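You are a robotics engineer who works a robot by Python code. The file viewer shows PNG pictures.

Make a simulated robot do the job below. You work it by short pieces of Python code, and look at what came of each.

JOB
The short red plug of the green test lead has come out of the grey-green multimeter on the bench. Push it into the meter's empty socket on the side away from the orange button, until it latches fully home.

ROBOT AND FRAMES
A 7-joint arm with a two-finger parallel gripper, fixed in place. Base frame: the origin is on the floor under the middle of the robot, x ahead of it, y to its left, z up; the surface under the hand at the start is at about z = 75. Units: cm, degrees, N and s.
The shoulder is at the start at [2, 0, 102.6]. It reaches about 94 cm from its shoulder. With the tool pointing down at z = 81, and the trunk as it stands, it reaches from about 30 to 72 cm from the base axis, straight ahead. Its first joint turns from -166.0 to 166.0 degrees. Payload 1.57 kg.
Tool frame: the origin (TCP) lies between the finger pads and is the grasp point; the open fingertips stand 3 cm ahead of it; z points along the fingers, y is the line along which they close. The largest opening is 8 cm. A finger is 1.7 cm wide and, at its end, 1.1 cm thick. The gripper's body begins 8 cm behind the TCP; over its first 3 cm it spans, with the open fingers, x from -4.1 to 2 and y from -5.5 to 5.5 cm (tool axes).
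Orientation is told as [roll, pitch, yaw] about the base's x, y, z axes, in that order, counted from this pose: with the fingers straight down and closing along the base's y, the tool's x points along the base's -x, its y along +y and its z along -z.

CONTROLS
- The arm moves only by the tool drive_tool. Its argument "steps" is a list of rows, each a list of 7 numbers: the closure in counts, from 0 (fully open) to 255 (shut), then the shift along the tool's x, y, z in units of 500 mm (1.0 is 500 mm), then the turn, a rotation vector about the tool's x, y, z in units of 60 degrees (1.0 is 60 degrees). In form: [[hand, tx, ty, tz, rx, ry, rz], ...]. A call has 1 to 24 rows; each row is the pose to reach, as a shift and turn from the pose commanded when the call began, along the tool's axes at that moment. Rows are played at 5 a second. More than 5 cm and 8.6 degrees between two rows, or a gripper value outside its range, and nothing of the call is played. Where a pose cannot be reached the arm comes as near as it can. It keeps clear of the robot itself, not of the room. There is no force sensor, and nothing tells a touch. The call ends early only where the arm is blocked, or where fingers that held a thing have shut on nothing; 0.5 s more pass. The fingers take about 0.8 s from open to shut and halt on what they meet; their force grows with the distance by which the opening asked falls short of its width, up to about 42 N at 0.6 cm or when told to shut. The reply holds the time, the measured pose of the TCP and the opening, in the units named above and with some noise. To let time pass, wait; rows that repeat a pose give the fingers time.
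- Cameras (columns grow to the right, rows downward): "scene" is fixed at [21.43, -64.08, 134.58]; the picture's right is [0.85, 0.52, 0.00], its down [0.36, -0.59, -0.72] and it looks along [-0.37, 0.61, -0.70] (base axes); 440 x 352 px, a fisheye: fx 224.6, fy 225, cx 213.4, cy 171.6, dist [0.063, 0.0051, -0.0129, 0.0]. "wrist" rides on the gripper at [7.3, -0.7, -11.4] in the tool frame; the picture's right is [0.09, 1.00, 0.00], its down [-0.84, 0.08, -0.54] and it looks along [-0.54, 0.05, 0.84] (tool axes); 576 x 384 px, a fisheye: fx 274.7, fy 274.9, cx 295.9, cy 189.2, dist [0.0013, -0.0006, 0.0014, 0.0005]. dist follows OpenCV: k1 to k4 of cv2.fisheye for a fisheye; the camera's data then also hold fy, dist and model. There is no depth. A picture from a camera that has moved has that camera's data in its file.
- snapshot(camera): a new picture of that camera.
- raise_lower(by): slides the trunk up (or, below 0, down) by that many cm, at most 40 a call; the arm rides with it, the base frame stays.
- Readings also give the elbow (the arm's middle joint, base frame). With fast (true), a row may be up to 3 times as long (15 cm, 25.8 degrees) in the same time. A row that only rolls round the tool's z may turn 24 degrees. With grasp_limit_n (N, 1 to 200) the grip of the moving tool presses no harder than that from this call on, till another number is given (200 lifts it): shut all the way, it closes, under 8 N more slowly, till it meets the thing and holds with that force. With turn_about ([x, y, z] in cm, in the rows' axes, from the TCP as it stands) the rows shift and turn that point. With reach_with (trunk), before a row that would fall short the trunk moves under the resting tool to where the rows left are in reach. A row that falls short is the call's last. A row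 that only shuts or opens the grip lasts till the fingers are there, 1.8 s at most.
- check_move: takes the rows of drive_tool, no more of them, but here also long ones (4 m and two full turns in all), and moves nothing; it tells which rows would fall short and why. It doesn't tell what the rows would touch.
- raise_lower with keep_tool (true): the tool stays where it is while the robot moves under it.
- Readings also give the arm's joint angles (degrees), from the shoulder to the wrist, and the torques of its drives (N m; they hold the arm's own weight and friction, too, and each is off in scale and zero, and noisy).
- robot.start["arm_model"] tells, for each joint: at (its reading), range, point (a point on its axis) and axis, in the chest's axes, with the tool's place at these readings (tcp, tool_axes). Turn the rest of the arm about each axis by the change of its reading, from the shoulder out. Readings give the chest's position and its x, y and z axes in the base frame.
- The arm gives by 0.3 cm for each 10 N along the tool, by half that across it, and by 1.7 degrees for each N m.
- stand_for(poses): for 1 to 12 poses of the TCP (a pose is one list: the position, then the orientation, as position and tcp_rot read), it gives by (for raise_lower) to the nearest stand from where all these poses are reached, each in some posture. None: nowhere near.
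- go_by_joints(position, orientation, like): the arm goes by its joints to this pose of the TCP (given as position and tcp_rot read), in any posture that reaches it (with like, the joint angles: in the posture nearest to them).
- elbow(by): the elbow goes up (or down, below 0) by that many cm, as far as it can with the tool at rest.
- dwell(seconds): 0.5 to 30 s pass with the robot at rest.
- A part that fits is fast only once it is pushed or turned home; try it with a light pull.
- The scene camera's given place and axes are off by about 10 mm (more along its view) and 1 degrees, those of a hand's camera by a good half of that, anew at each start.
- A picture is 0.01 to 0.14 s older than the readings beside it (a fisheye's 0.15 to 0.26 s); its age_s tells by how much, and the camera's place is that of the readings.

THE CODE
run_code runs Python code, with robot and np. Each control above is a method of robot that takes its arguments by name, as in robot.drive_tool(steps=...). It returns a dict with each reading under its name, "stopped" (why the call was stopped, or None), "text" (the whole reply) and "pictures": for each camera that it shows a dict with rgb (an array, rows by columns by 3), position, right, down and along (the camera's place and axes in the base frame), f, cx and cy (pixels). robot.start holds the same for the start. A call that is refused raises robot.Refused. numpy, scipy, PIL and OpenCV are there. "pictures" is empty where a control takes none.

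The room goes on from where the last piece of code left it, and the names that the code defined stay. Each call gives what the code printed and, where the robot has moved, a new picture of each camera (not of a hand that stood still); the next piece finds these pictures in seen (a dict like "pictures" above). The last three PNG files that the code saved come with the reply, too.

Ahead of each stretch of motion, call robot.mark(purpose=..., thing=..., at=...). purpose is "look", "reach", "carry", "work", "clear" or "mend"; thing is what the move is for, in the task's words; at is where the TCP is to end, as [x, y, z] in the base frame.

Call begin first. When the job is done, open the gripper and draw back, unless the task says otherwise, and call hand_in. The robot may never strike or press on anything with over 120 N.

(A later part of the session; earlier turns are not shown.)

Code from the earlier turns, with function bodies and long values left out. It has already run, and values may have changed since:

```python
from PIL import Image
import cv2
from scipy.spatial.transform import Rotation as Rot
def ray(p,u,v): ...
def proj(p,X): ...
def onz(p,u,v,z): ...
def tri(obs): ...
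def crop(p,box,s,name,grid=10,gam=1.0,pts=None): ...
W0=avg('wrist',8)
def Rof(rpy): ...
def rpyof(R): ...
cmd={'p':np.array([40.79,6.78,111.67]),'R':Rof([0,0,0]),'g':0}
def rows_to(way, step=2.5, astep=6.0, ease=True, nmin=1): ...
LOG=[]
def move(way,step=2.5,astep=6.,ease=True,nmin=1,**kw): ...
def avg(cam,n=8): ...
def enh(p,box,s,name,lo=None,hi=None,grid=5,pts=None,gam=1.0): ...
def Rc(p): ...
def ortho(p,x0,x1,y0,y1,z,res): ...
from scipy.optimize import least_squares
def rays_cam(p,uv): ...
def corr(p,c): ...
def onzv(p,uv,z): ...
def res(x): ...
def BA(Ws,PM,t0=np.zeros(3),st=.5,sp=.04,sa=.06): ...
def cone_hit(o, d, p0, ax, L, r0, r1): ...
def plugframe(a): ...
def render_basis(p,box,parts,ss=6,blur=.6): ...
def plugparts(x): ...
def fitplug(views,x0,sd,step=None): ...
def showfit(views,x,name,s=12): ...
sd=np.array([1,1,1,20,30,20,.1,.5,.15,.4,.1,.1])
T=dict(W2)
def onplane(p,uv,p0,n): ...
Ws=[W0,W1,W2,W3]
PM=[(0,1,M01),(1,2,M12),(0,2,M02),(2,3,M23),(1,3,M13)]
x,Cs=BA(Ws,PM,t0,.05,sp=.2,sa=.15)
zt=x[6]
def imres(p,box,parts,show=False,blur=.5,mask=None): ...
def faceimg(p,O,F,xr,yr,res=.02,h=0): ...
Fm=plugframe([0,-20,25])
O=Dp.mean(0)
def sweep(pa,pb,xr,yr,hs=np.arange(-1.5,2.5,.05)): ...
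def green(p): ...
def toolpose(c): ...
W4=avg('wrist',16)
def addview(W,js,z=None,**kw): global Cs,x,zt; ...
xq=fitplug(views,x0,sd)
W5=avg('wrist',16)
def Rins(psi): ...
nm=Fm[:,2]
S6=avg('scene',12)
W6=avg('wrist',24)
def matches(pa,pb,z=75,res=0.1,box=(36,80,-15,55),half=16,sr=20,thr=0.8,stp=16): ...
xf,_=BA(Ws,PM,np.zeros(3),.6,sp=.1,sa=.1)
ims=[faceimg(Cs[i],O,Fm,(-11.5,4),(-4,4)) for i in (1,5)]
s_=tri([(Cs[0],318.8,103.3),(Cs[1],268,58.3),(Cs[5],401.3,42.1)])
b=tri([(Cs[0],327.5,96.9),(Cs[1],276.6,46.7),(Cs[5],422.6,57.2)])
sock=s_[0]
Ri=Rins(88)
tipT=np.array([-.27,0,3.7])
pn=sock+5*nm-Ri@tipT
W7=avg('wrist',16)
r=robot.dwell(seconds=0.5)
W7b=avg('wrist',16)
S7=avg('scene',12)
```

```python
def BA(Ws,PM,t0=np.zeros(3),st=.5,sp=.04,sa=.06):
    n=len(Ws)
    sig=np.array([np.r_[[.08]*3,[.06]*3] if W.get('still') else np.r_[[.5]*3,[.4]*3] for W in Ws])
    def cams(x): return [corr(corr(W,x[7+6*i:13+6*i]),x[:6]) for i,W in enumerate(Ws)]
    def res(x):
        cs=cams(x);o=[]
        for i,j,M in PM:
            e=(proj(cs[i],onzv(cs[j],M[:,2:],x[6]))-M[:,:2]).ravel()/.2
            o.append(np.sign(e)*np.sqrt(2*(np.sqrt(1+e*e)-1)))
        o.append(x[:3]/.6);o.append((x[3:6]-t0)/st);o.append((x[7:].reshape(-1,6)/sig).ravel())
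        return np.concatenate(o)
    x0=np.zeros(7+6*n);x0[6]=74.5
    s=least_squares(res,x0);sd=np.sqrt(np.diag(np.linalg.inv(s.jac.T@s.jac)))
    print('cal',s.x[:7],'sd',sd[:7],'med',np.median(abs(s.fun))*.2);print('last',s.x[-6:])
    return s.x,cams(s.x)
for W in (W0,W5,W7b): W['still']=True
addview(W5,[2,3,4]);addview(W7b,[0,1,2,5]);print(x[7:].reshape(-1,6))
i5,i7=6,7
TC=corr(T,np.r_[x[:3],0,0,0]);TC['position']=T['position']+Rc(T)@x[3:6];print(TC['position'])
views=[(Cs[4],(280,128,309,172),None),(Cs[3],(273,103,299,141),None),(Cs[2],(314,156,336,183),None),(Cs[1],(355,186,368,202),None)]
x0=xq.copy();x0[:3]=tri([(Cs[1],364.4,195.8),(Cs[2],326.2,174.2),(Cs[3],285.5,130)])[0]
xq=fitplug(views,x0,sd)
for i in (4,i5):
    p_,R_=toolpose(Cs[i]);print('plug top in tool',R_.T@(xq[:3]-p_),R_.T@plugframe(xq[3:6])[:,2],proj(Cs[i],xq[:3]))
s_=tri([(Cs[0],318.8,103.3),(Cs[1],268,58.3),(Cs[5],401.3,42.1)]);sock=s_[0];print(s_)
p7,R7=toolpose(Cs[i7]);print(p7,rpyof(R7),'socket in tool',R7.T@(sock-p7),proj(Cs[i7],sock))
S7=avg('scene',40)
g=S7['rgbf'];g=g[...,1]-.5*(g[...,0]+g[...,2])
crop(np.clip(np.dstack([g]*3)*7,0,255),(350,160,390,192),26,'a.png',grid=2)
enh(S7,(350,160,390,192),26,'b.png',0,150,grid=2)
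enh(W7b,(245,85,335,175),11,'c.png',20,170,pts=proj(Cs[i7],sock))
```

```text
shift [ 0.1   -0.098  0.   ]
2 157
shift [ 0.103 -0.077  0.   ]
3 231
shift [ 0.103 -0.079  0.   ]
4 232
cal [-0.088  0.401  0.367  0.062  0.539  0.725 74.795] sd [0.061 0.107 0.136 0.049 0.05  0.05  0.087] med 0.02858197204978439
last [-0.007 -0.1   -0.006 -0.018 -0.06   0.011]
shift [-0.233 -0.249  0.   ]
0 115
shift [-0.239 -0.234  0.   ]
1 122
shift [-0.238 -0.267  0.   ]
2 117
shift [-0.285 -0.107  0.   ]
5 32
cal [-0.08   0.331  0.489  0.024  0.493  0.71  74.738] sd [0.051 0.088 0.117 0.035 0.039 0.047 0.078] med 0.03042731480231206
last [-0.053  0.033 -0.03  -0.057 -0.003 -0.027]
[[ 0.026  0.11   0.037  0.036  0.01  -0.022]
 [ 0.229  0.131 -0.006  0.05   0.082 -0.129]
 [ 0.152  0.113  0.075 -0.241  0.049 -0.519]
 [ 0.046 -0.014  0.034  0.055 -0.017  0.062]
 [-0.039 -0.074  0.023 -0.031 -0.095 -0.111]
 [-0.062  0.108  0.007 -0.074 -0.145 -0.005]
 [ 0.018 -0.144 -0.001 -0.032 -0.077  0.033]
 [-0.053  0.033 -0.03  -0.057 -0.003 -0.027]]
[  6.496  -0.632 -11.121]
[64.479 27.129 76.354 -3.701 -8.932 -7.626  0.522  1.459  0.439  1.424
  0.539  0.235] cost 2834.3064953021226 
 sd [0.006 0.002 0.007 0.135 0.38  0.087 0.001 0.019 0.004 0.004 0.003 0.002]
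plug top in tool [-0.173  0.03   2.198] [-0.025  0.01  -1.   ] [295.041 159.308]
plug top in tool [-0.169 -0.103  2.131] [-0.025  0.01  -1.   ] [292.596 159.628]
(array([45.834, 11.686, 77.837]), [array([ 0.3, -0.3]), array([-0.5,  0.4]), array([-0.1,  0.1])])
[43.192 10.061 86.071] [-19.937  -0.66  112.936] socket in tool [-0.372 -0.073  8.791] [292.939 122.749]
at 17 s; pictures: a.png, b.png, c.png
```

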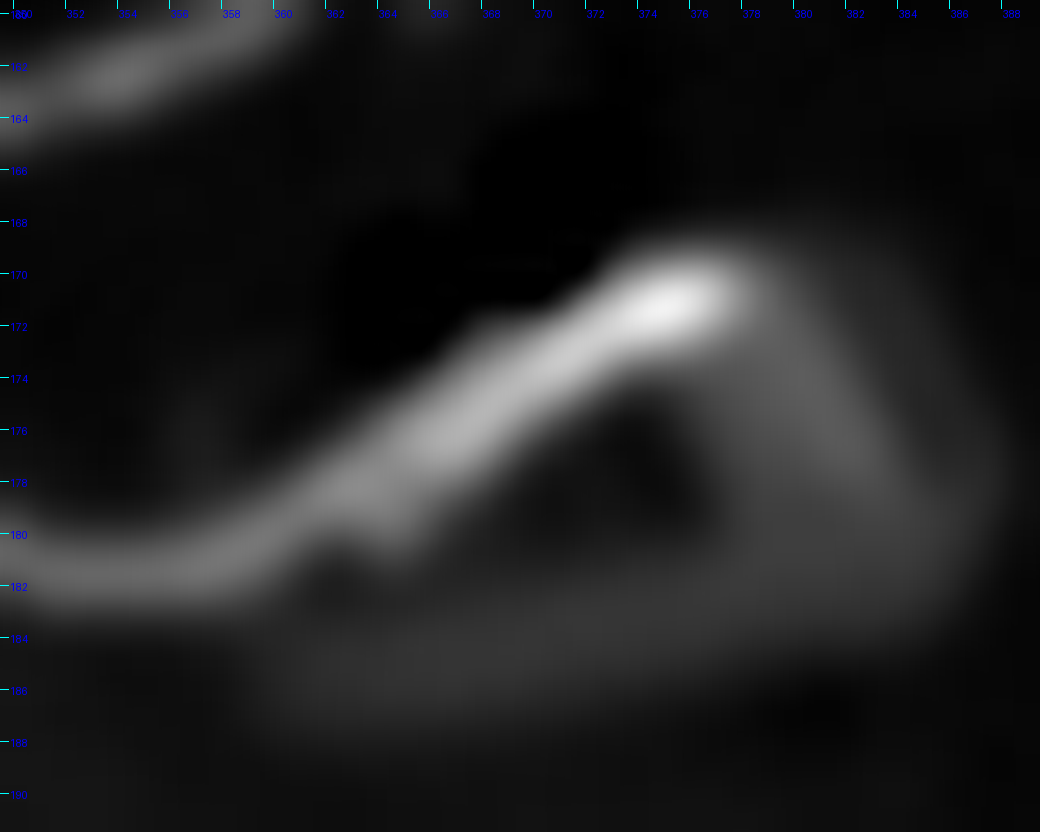

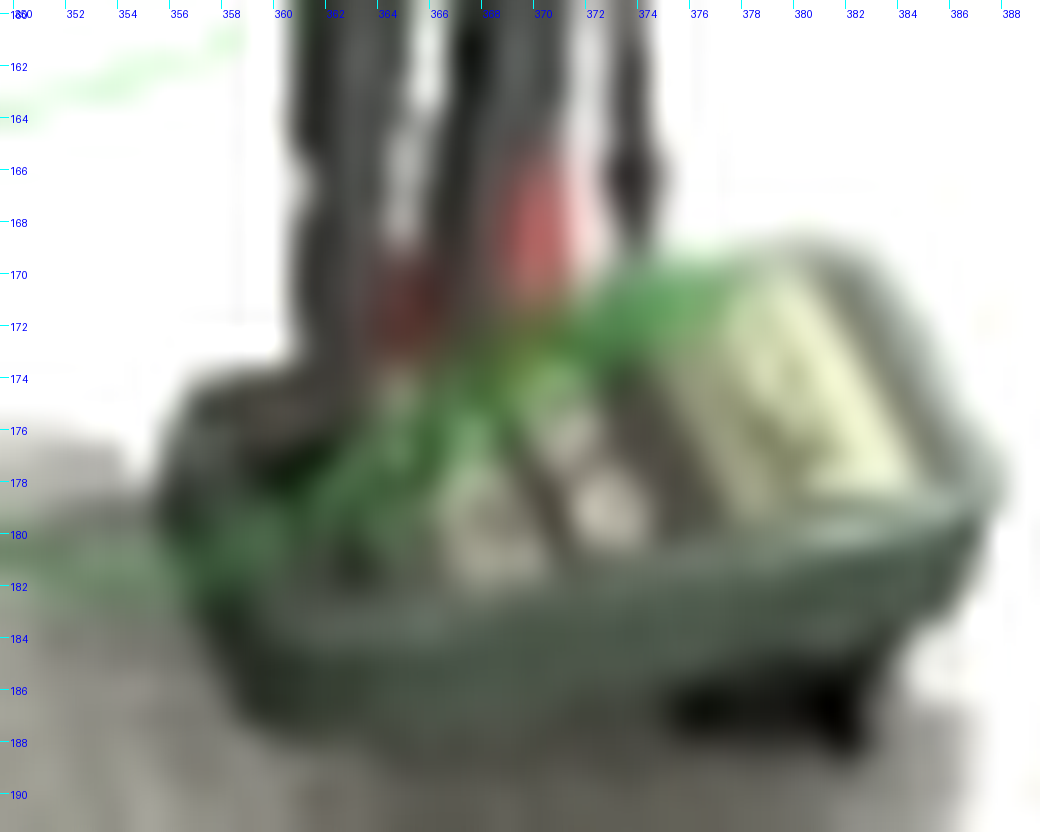

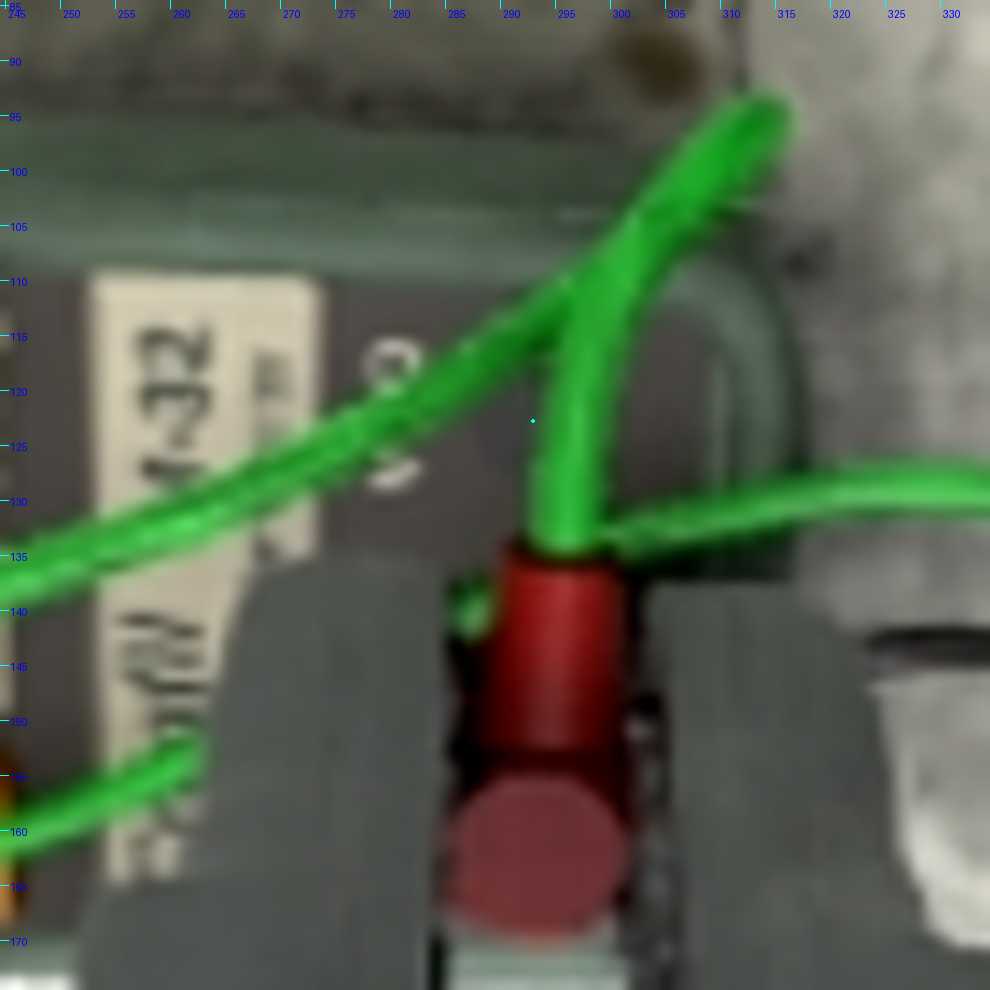

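```python
ims=[]
for W in (W4,W5,W6,W7,W7b):
    a=W['rgbf'][126:176,281:308];a=255*np.clip(a/200,0,1)**.6
    im=cv2.resize(a.astype(np.float32),None,fx=10,fy=10,interpolation=cv2.INTER_CUBIC);im[45::50,::6]=[0,255,255];ims.append(im)
Image.fromarray(np.clip(np.concatenate(ims,1),0,255).astype(np.uint8)).save('a.png')
np.set_printoptions(linewidth=200)
print(W6['rgbf'][134:152,283:305].mean(2).astype(int))
print(W4['rgbf'][134:152,283:307].mean(2).astype(int))
# refined face plane from label/display corners
for a,b,c in [((279.2,111),None,None)]: pass
O=np.mean([tri([(Cs[0],*a),(Cs[1],*b),(Cs[2],*c)])[0] for a,b,c in [((326.5,139.3),(279.2,111),(168.6,33.3)),((352.6,131.3),(318,97.3),(223.6,5)),((358.3,149.5),(327,124.7),(236.2,42.3)),((332,157.5),(288.5,137.7),(179,70.7))]],0)
for xr,yr in [((-1.2,.3),(-1.5,1.5)),((-7.4,-5),(-2.2,-.8)),((-8.8,-7),(1,2.3))]:
    print(xr,yr,[sweep(Cs[i],Cs[j],xr,yr,np.arange(-.6,.6,.02)) for i,j in [(1,5),(1,7),(5,7),(2,5)]])
print((sock-O)@Fm)
ims=[faceimg(Cs[i],O,Fm,(-11.5,-3),(-4,4)) for i in (1,5,7)]
for im in ims: im[25::50,::5]=[255,0,0];im[::5,::50]=[255,0,0]
Image.fromarray(np.clip(np.concatenate(ims,1)*1.5,0,255).astype(np.uint8)).save('b.png')
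```

```text
[[136 139 140 141 143 144 144 117  70  56  53  50  52  55  49  53  90 144 184 178 178 181]
 [133 134 136 140 146 147 143 106  48  38  41  42  42  43  39  31  46  96 173 179 183 184]
 [106 107 114 128 145 149 142 104  50  40  40  39  38  37  34  29  27  69 160 173 180 183]
 [ 58  57  74 107 144 154 141  99  48  42  43  42  42  41  36  31  28  69 158 165 169 173]
 [ 56  53  75 118 164 170 142  93  45  40  42  43  43  42  37  31  29  71 166 181 167 132]
 [ 58  56  79 125 175 181 138  84  43  40  42  42  42  41  37  31  29  77 183 197 167 113]
 [ 58  57  79 122 171 179 128  73  42  40  40  40  40  39  35  30  29  80 189 203 164 105]
 [ 60  57  67 103 162 170 112  60  40  40  40  40  41  39  35  30  28  79 188 202 157  97]
 [ 60  57  44  71 149 147  87  44  38  41  41  41  41  40  36  30  28  77 184 200 148  85]
 [ 60  58  37  47 105  74  45  34  38  40  40  40  40  38  34  28  25  72 176 197 139  74]
 [ 61  60  43  33  55  36  30  32  36  37  36  37  37  35  31  26  24  68 166 194 132  64]
 [ 61  59  42  23  22  23  28  31  33  34  34  34  33  31  28  24  22  52 126 174 121  58]
 [ 61  59  41  20  13  20  26  28  31  32  31  31  30  28  26  23  20  30  72 134 101  52]
 [ 62  60  44  25  18  22  25  26  28  29  29  28  28  26  24  22  19  15  29  79  68  45]
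 [ 62  60  38  14   9  19  23  25  27  28  28  27  27  25  23  22  20  17  18  43  42  38]
 [ 62  62  37  10  10  20  22  23  25  26  25  24  24  24  22  20  19  19  21  35  34  33]
 [ 62  64  38  11  13  20  20  22  23  23  22  22  22  22  20  19  18  20  27  48  48  42]
 [ 63  64  37  10  13  17  18  20  22  22  20  21  21  20  19  18  17  19  27  57  61  53]]
[[140 140 140 140 142 143 149 158 152  95  71  69  67  61  57  55  54  52  52  70  84  88  85  85]
 [138 138 138 138 141 142 147 152 143  88  80  88  92  91  86  81  74  66  61  72  81  84  82  82]
 [137 137 138 140 143 144 147 148 134  83  83  97 106 109 104  97  87  75  65  72  79  81  78  78]
 [141 142 143 145 147 148 150 145 125  81  84  97 107 111 106  97  87  76  64  71  77  80  77  77]
 [151 151 152 153 152 151 151 136 107  79  87  99 107 111 104  95  86  75  61  69  78  80  77  77]
 [153 154 153 150 145 146 146 129  97  77  88 100 107 109 101  93  85  72  59  68  77  80  76  77]
 [146 150 147 141 134 134 132 114  85  78  91 101 107 107  99  93  84  71  58  68  78  80  75  75]
 [118 129 129 126 122 116 105  89  75  79  93 103 107 106  98  91  82  70  57  68  78  79  71  70]
 [ 76  90  98 103 109  93  70  60  70  81  94 103 106 105  96  90  80  68  57  67  77  78  67  65]
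 [ 70  69  67  74  95  73  59  60  71  82  95 103 105 102  93  86  78  67  56  65  77  78  67  64]
 [ 72  69  65  64  70  62  59  64  73  83  96 102 103  99  91  84  76  65  53  55  69  76  68  67]
 [ 74  72  70  64  55  55  60  67  74  84  96 102 102  97  89  82  74  64  52  52  61  69  69  66]
 [ 74  73  71  62  47  51  60  69  77  87  97 102 102  94  87  81  72  62  51  52  54  60  70  64]
 [ 74  73  66  53  39  52  58  68  80  90  98 102 100  93  86  79  71  61  50  48  44  52  69  66]
 [ 76  75  65  51  42  53  58  67  81  89  97 100  99  93  85  79  70  61  51  44  32  38  64  65]
 [ 75  74  63  53  51  55  58  69  83  90  97 101  99  92  85  77  70  61  51  46  37  40  61  64]
 [ 72  71  61  55  59  56  59  67  77  80  87  90  88  81  78  73  66  58  51  48  41  44  57  61]
 [ 68  67  59  54  62  57  59  65  73  73  79  81  79  74  75  72  63  53  47  44  43  46  53  58]]
(-1.2, 0.3) (-1.5, 1.5) [(np.float64(-0.04), np.float64(0.73)), (np.float64(-0.04), np.float64(0.151)), (np.float64(-0.06), np.float64(0.408)), (np.float64(0.0), np.float64(0.915))]
numpy/lib/_function_base_impl.py:3065: RuntimeWarning: invalid value encountered in divide
  c /= stddev[:, None]
numpy/lib/_function_base_impl.py:3066: RuntimeWarning: invalid value encountered in divide
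  c /= stddev[None, :]
(-7.4, -5) (-2.2, -0.8) [(np.float64(0.08), np.float64(0.922)), (np.float64(0.0), np.float64(0.786)), (np.float64(0.04), np.float64(0.73)), (np.float64(0.32), np.float64(0.13))]
(-8.8, -7) (1, 2.3) [(np.float64(0.12), np.float64(0.895)), (np.float64(-0.12), np.float64(-0.01)), (np.float64(-0.6), np.float64(0.288)), (np.float64(-0.6), np.float64(nan))]
[-7.888 -1.56  -0.028]
at 17 s; pictures: a.png, b.png
```

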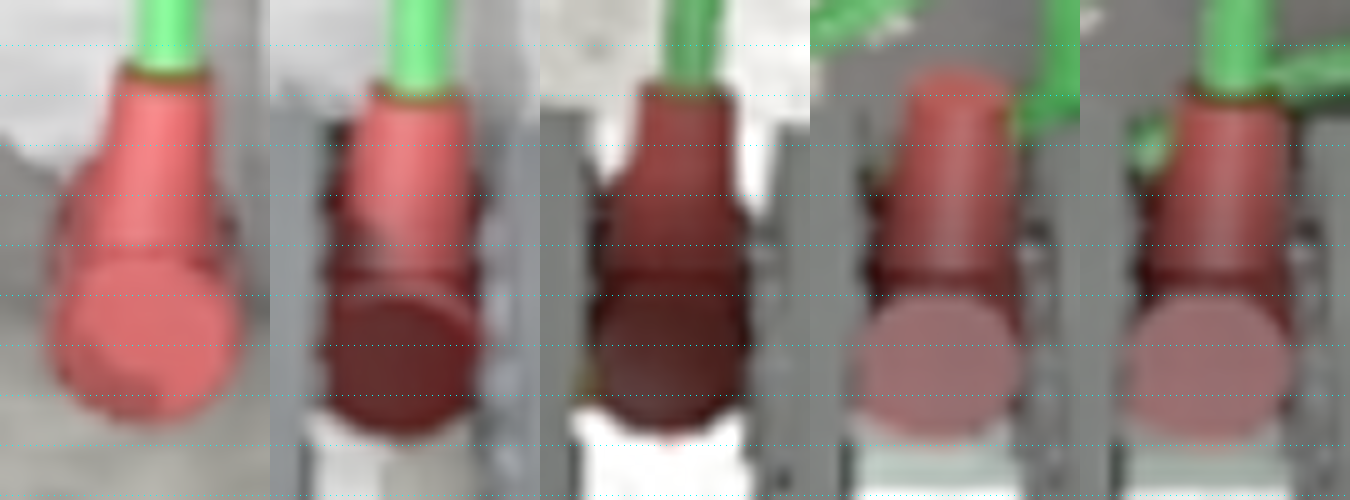

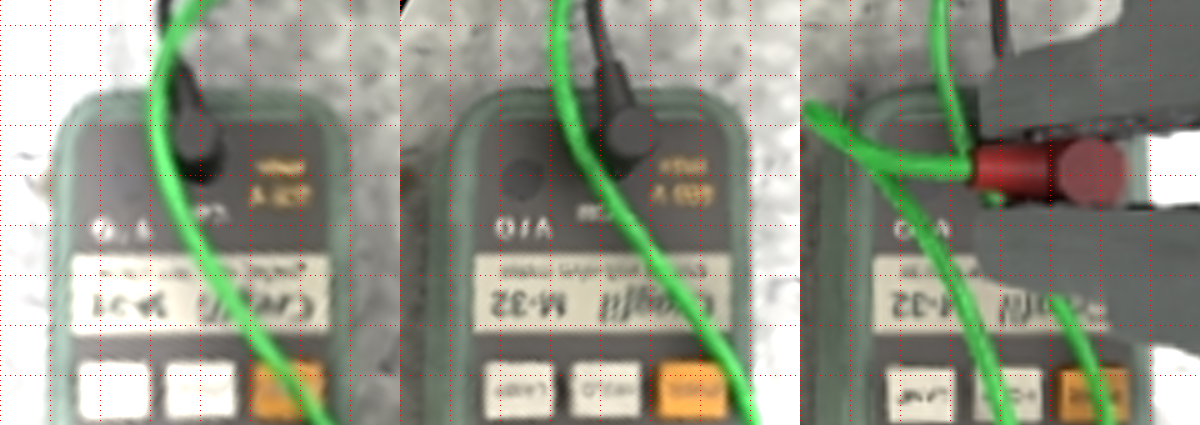

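```python
d=ray(TC,293.2,161.3);topT=TC['position']+d*(2.13-TC['position'][2])/d[2];tipT=topT+np.array([.025,0,1.52]);print(topT,tipT)
b=tri([(Cs[0],327.5,96.9),(Cs[1],276.6,46.7),(Cs[5],422.6,57.2)]);print('black top',(b[0]-O)@Fm,R7.T@(b[0]-sock));btop=b[0]
sock=onplane(Cs[5],(401.3,42.1),O+.03*nm,nm);print((sock-O)@Fm,R7.T@(sock-p7))
def aim(pv,Rv,h):
    return cmd['p']+(sock+h*nm-(pv+Rv@tipT))
pn=aim(p7,R7,1.1)
robot.mark(purpose='carry',thing='short red plug of the green test lead',at=list(map(float,pn)))
r=move([(pn,cmd['R'],255)],step=.7)
W8=avg('wrist',16);S8=avg('scene',24)
addview(W8,[1,5,7])
p8,R8=toolpose(Cs[-1]);print('socket from tip',R8.T@(sock-p8)-tipT,R8.T@nm)
enh(W8,(215,80,365,200),7,'a.png',10,180,grid=10,pts=proj(Cs[-1],sock))
enh(S8,(350,160,390,192),26,'b.png',0,150,grid=2)
```

```text
[-0.267 -0.063  2.13 ] [-0.242 -0.063  3.65 ]
black top [-8.286  0.032  1.749] [-1.574  0.46  -1.78 ]
[-7.884 -1.576  0.03 ] [-0.356 -0.077  8.733]
8 rows; stopped None pos [44.56, 10.94, 82.06] rot [-20.0, -0.7, 112.8] w 0.84 | cmd [44.525 10.933 82.187] [-19.989  -0.684 113.121]
   q [3.9, 26.3, 18.0, 130.3, -32.8, 5.8, -69.5] tau [-0.27, -13.87, 1.22, -3.78, -0.04, -0.47, 0.05]
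shift [-0.156 -0.27   0.   ]
1 93
shift [-0.239 -0.004  0.   ]
5 26
shift [-0.2   -0.239  0.   ]
7 177
cal [-0.072  0.321  0.512  0.026  0.495  0.711 74.734] sd [0.051 0.087 0.117 0.035 0.039 0.047 0.078] med 0.030769551243683687
last [ 0.039  0.106  0.077 -0.025  0.1   -0.309]
socket from tip [-0.003  0.025  1.243] [ 0.002  0.001 -1.   ]
at 18 s; pictures: scene, wrist, a.png, b.png
```

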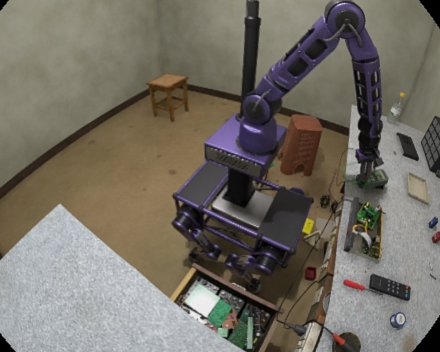

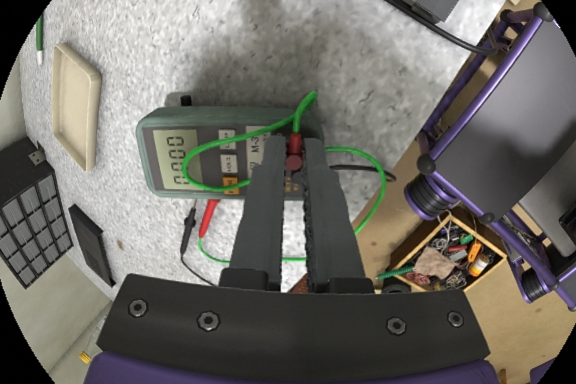

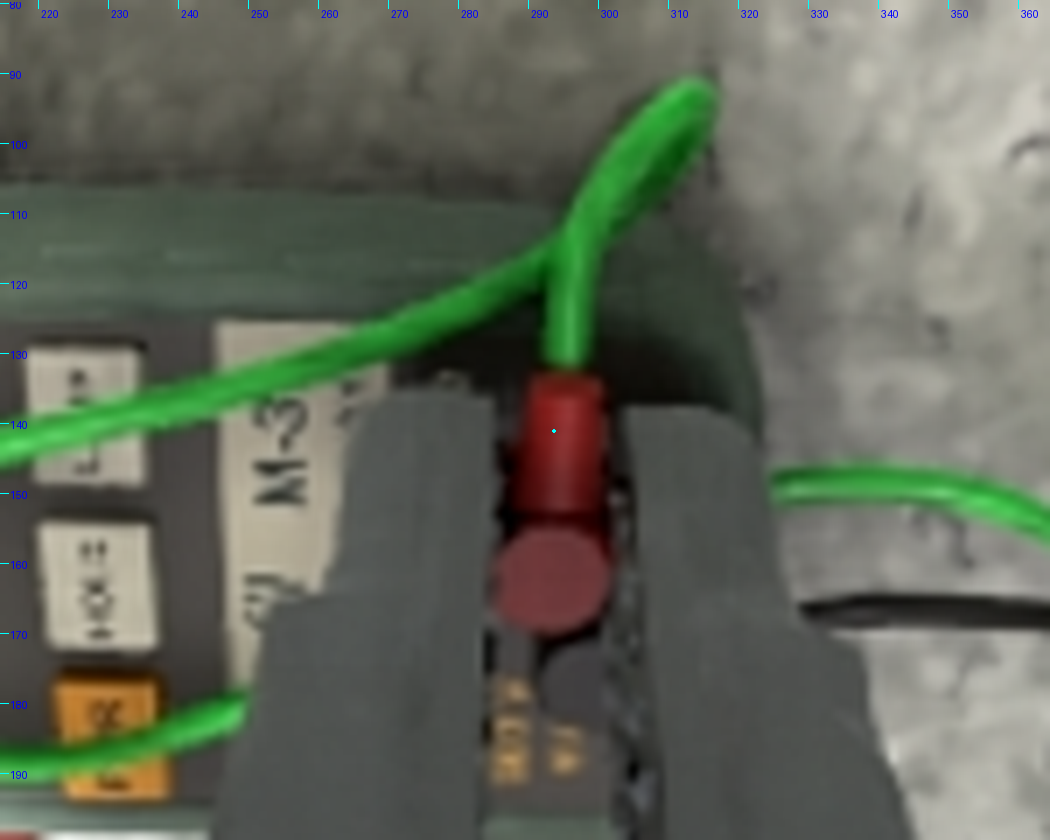

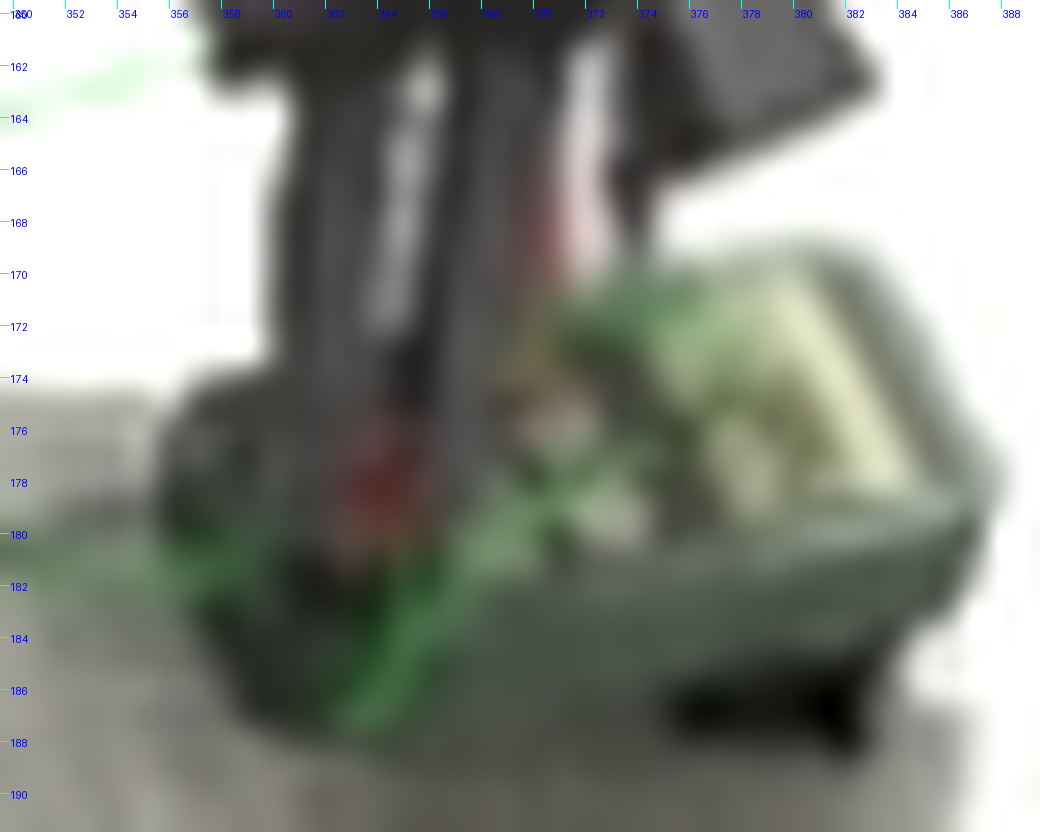

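```python
AM=robot.start['arm_model']
def jac(q):
    pts=np.array(AM['point'],float);ax=np.array(AM['axis'],float);tcp=np.array(AM['tcp'],float)
    for i in range(7):
        R=Rot.from_rotvec(ax[i]/np.linalg.norm(ax[i])*np.radians(q[i]-AM['at'][i])).as_matrix()
        pts[i+1:]=(pts[i+1:]-pts[i])@R.T+pts[i];ax[i+1:]=ax[i+1:]@R.T;tcp=R@(tcp-pts[i])+pts[i]
    tip=tcp-3.6*nm
    return np.cross(ax,(tip-pts)/100)
rfree=LOG[-1][1];pfree=cmd['p'].copy()
def force(r):
    dt=np.array(r['joint torques'])-rfree['joint torques'];J=jac(r['joint angles']);f=np.linalg.lstsq(J,dt,rcond=None)[0]
    print('force (meter axes)',f@Fm,'| cmd depth',(pfree-cmd['p'])@nm,'read depth',(pfree-r['position'])@nm)
def look():
    W=avg('wrist',12);addview(W,[1,7,8]);p_,R_=toolpose(Cs[-1]);print('socket from tip',R_.T@(sock-p_)-tipT,R_.T@nm)
    enh(W,(215,80,365,200),7,'a.png',5,180,grid=10,gam=.8,pts=[proj(Cs[-1],sock),proj(Cs[-1],btop),[293.2,161.3]]+[proj(Cs[-1],O+Fm@[a,-2.5,.03]) for a in (-6.42,-4.85)])
    S=avg('scene',24);enh(S,(350,160,390,192),24,'b.png',0,150,grid=2);return W
pn=pfree-1.45*nm
robot.mark(purpose='work',thing="short red plug into the meter's empty socket",at=list(map(float,pn)))
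r=move([(pn,cmd['R'],255)],step=.25);force(r)
W9=look()
```

```text
8 rows; stopped None pos [44.89, 11.07, 81.42] rot [-20.0, -1.0, 113.0] w 0.84 | cmd [44.975 11.143 80.824] [-19.989  -0.684 113.121]
   q [2.5, 27.7, 16.5, 129.7, -33.4, 4.9, -69.1] tau [-1.17, -7.01, 1.49, -2.95, -0.1, -0.8, 0.09]
force (meter axes) [  1.014   0.772 -21.371] | cmd depth 1.4499999999999973 read depth 0.8533550850126517
shift [-0.15   0.038  0.   ]
1 91
shift [-0.154  0.039  0.   ]
7 169
shift [-0.154  0.039  0.   ]
8 169
cal [-0.063  0.31   0.536  0.027  0.497  0.712 74.732] sd [0.051 0.087 0.116 0.035 0.039 0.047 0.078] med 0.03146396698756153
last [-0.017  0.105 -0.024 -0.132 -0.122 -0.111]
socket from tip [-0.031  0.023  0.226] [-0.001  0.002 -1.   ]
at 20 s; pictures: scene, wrist, a.png, b.png
```

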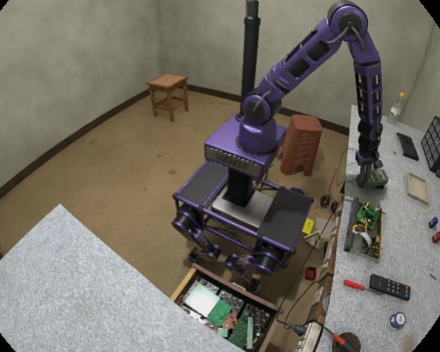

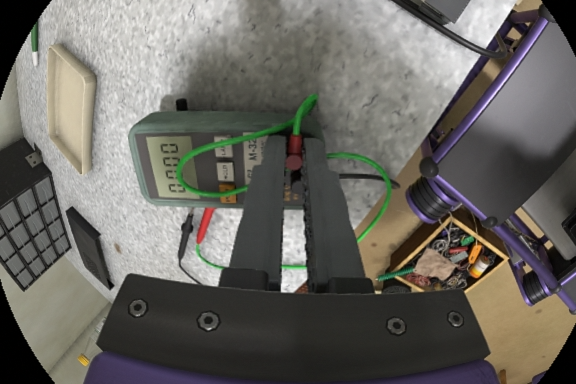

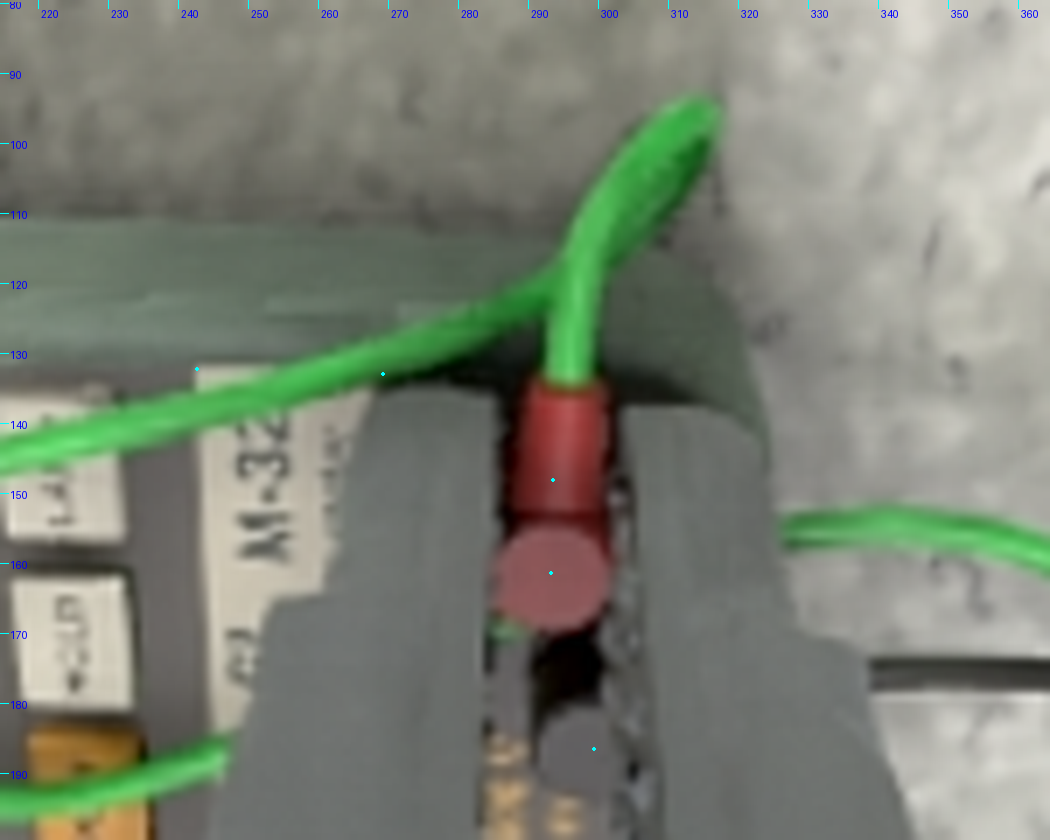

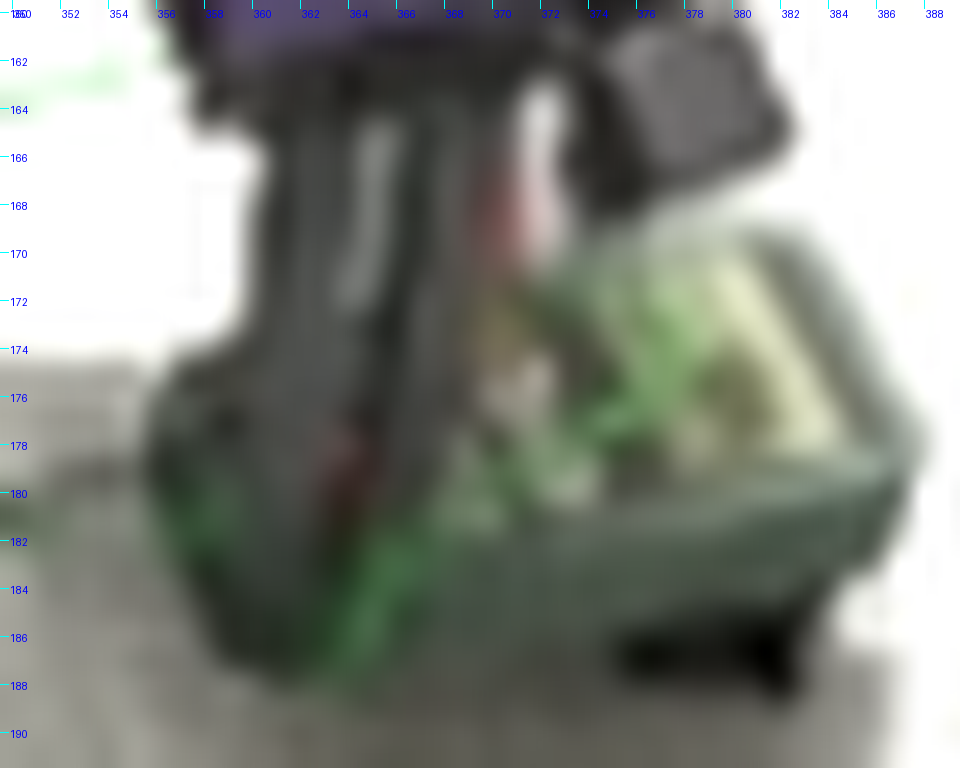

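```python
pn=pfree-1.85*nm
robot.mark(purpose='work',thing="short red plug into the meter's empty socket",at=list(map(float,pn)))
r=move([(pn,cmd['R'],255)],step=.15);force(r)
W10=look()
```

```text
4 rows; stopped None pos [44.91, 11.08, 81.4] rot [-20.3, -0.8, 113.1] w 0.85 | cmd [45.099 11.201 80.448] [-19.989  -0.684 113.121]
   q [1.7, 27.8, 15.8, 129.6, -33.5, 4.7, -68.8] tau [-1.17, -3.06, 1.22, -2.42, -0.09, -0.8, 0.15]
force (meter axes) [  1.206   0.267 -33.418] | cmd depth 1.849999999999998 read depth 0.8797938873972797
shift [0.081 0.053 0.   ]
1 90
shift [0.082 0.06  0.   ]
7 171
shift [0.082 0.061 0.   ]
8 170
cal [-0.055  0.299  0.559  0.028  0.499  0.713 74.731] sd [0.051 0.087 0.116 0.035 0.039 0.047 0.078] med 0.031329965465624506
last [-0.096  0.129 -0.072  0.041 -0.078 -0.121]
socket from tip [-0.03   0.047  0.197] [ 0.001 -0.    -1.   ]
at 21 s; pictures: scene, wrist, a.png, b.png
```

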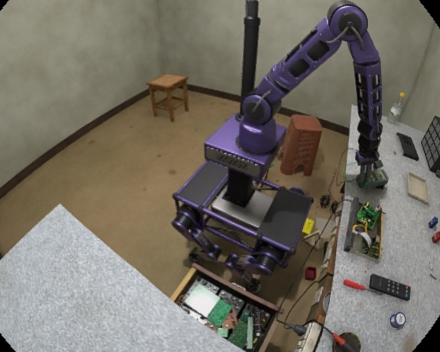

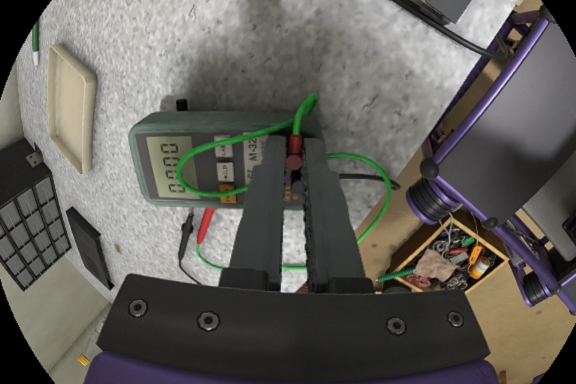

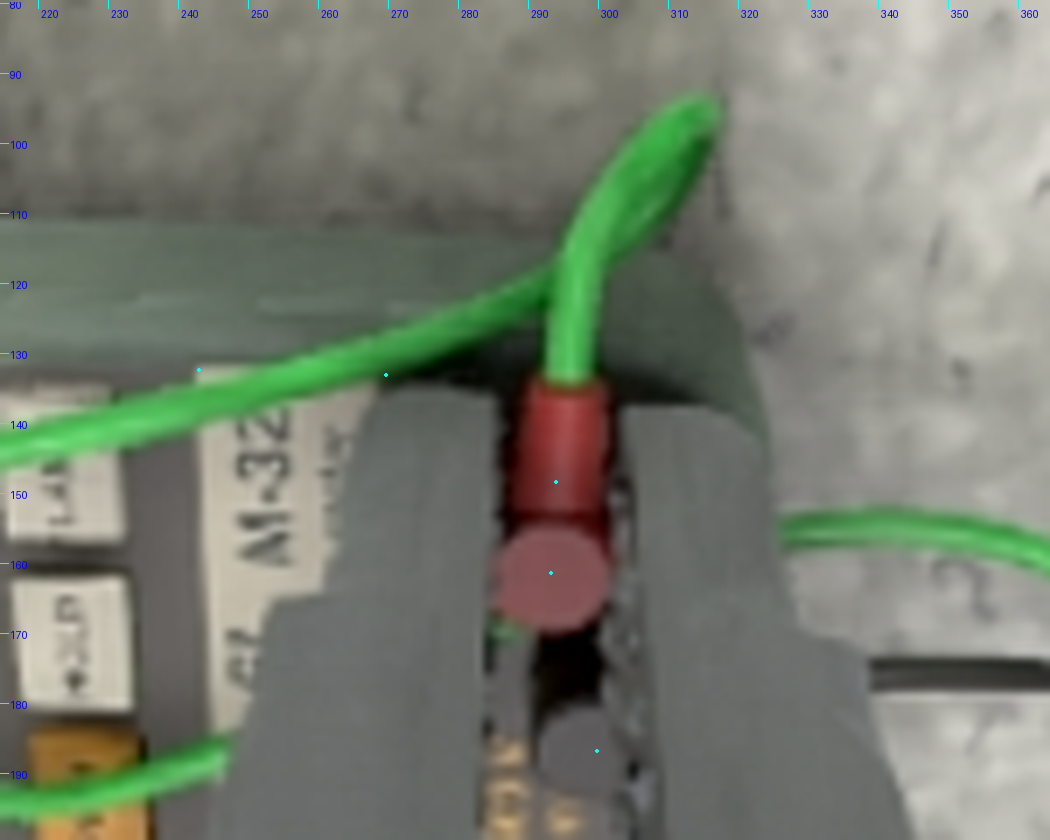

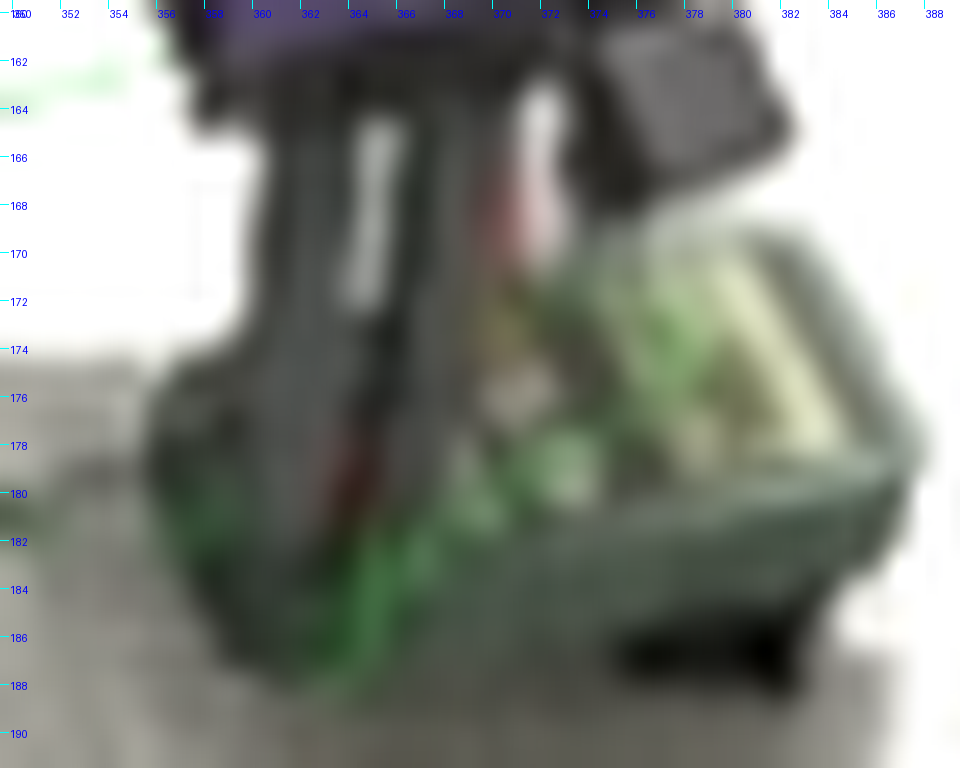

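```python
pn=pfree-0.5*nm
robot.mark(purpose='work',thing="short red plug (light pull to check the latch)",at=list(map(float,pn)))
rows=[[255,0,0,float(-d/50),0,0,0] for d in (.4,.8,1.05,1.2,1.3,1.34,1.35)]
r=robot.drive_tool(steps=rows);cmd['p']=pn;LOG.append((dict(cmd),r));print(r['stopped'],r['position'],r['gripper_width']);force(r)
W11=look()
```

```text
None [44.7, 11.01, 81.6] 0.85
force (meter axes) [ 0.194 -0.208  2.551] | cmd depth 0.49999999999999917 read depth 0.6166424271123454
shift [0.255 0.434 0.   ]
1 89
shift [0.283 0.463 0.   ]
7 169
shift [0.28  0.464 0.   ]
8 169
cal [-0.048  0.29   0.581  0.03   0.502  0.713 74.732] sd [0.05  0.087 0.116 0.035 0.039 0.047 0.078] med 0.03138402507890358
last [-0.066  0.119  0.049  0.158 -0.15  -0.04 ]
socket from tip [-0.037  0.017  0.448] [ 0.003  0.005 -1.   ]
at 23 s; pictures: scene, wrist, a.png, b.png
```

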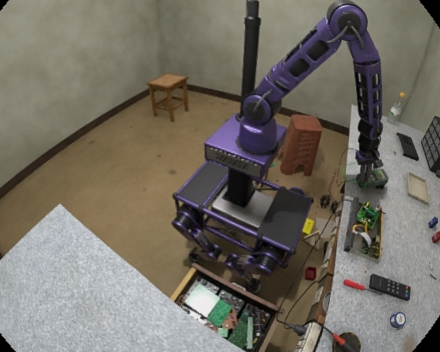

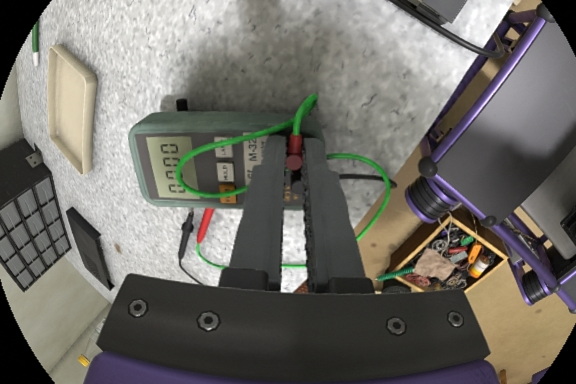

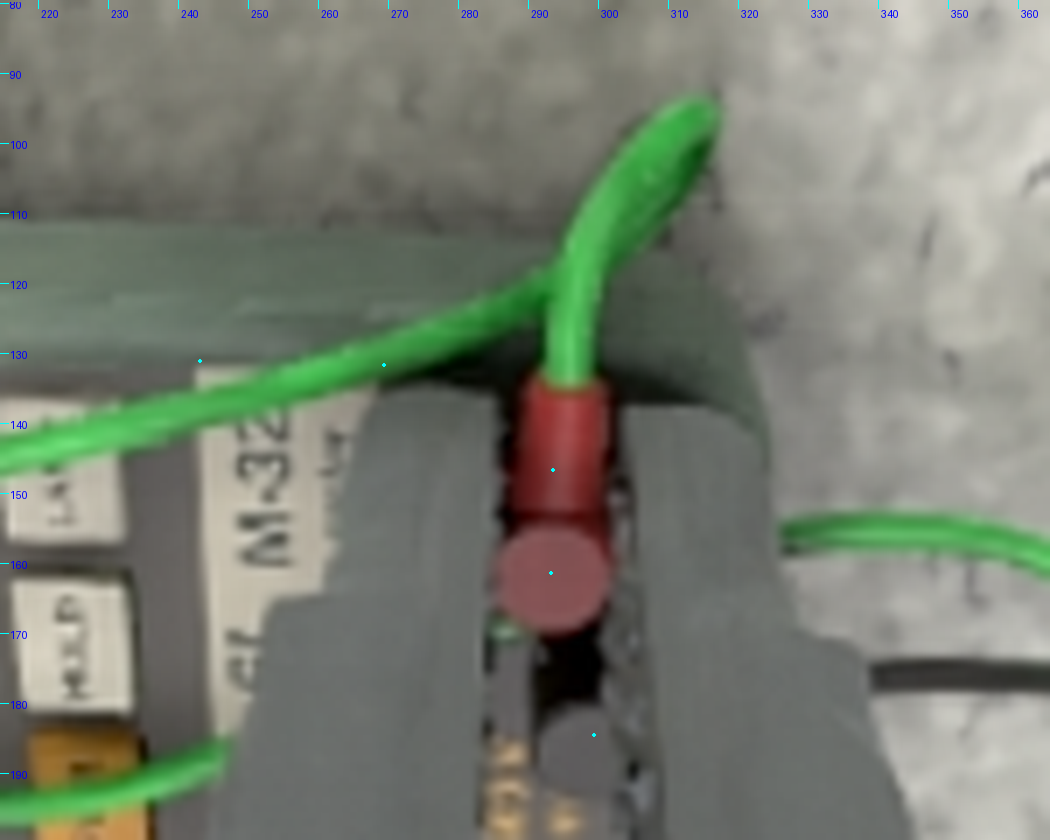

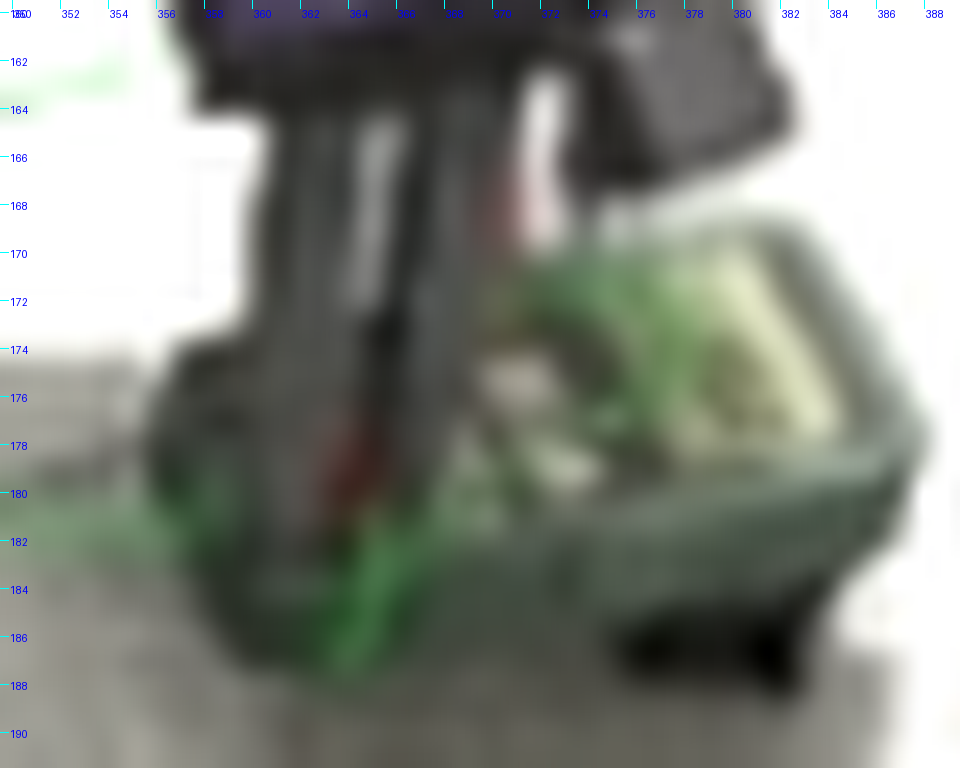

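```python
pn=pfree-0.88*nm
robot.mark(purpose='work',thing="short red plug in the meter's socket",at=list(map(float,pn)))
r=move([(pn,cmd['R'],255)],step=.2);force(r)
pe=pn+13*nm+[1,0,2]
robot.mark(purpose='clear',thing="short red plug",at=list(map(float,pe)))
r=move([(pn,cmd['R'],195)],ease=False)
r=move([(pn+4*nm,cmd['R'],195),(pe,cmd['R'],0)],step=1.6)
W12=avg('wrist',16);addview(W12,[1,5,7])
u,v=proj(Cs[-1],sock).astype(int)
enh(W12,(u-40,v-30,u+40,v+35),14,'a.png',5,180,gam=.8,pts=[proj(Cs[-1],sock),proj(Cs[-1],sock+1.72*nm),proj(Cs[-1],btop)])
S=avg('scene',24);enh(S,(340,150,400,195),18,'b.png',0,200)
ims=[ortho(c,34,62,0,42,zt+.5,.05)[0] for c in (Cs[1],Cs[-1])]
Image.fromarray(np.clip(np.concatenate(ims,0),0,255).astype(np.uint8)).save('c.png')
```

```text
3 rows; stopped None pos [44.76, 11.15, 81.5] rot [-20.1, -0.7, 112.9] w 0.85 | cmd [44.798 11.06  81.36 ] [-19.989  -0.684 113.121]
   q [2.0, 27.6, 16.1, 129.7, -33.4, 4.9, -68.8] tau [-0.08, -12.27, 1.1, -3.99, -0.09, -0.35, 0.06]
force (meter axes) [ 0.625 -0.59  -5.547] | cmd depth 0.8800000000000052 read depth 0.74944637452746
1 rows; stopped None pos [44.76, 11.14, 81.45] rot [-20.0, -0.7, 113.3] w 1.86 | cmd [44.798 11.06  81.36 ] [-19.989  -0.684 113.121]
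   q [2.5, 27.7, 16.6, 129.7, -33.7, 5.0, -69.2] tau [0.41, -13.74, 1.51, -3.31, 0.02, -0.36, 0.0]
12 rows; stopped None pos [41.66, 9.27, 95.51] rot [-19.9, -0.6, 113.0] w 7.96 | cmd [41.768  9.181 95.576] [-19.989  -0.684 113.121]
   q [45.2, 5.9, 57.8, 130.7, -1.2, 26.8, -100.4] tau [-0.01, -5.61, 1.38, -5.55, 0.08, -0.31, -0.05]
shift [0.349 0.452 0.   ]
1 116
shift [0.356 0.75  0.   ]
5 87
shift [0.654 0.567 0.   ]
7 110
cal [-0.033  0.279  0.613  0.032  0.506  0.715 74.729] sd [0.05  0.086 0.115 0.035 0.039 0.047 0.078] med 0.032151115119015604
last [-0.085  0.327  0.026  0.122 -0.291  0.338]
at 27 s; pictures: scene, wrist, a.png, b.png, c.png
```

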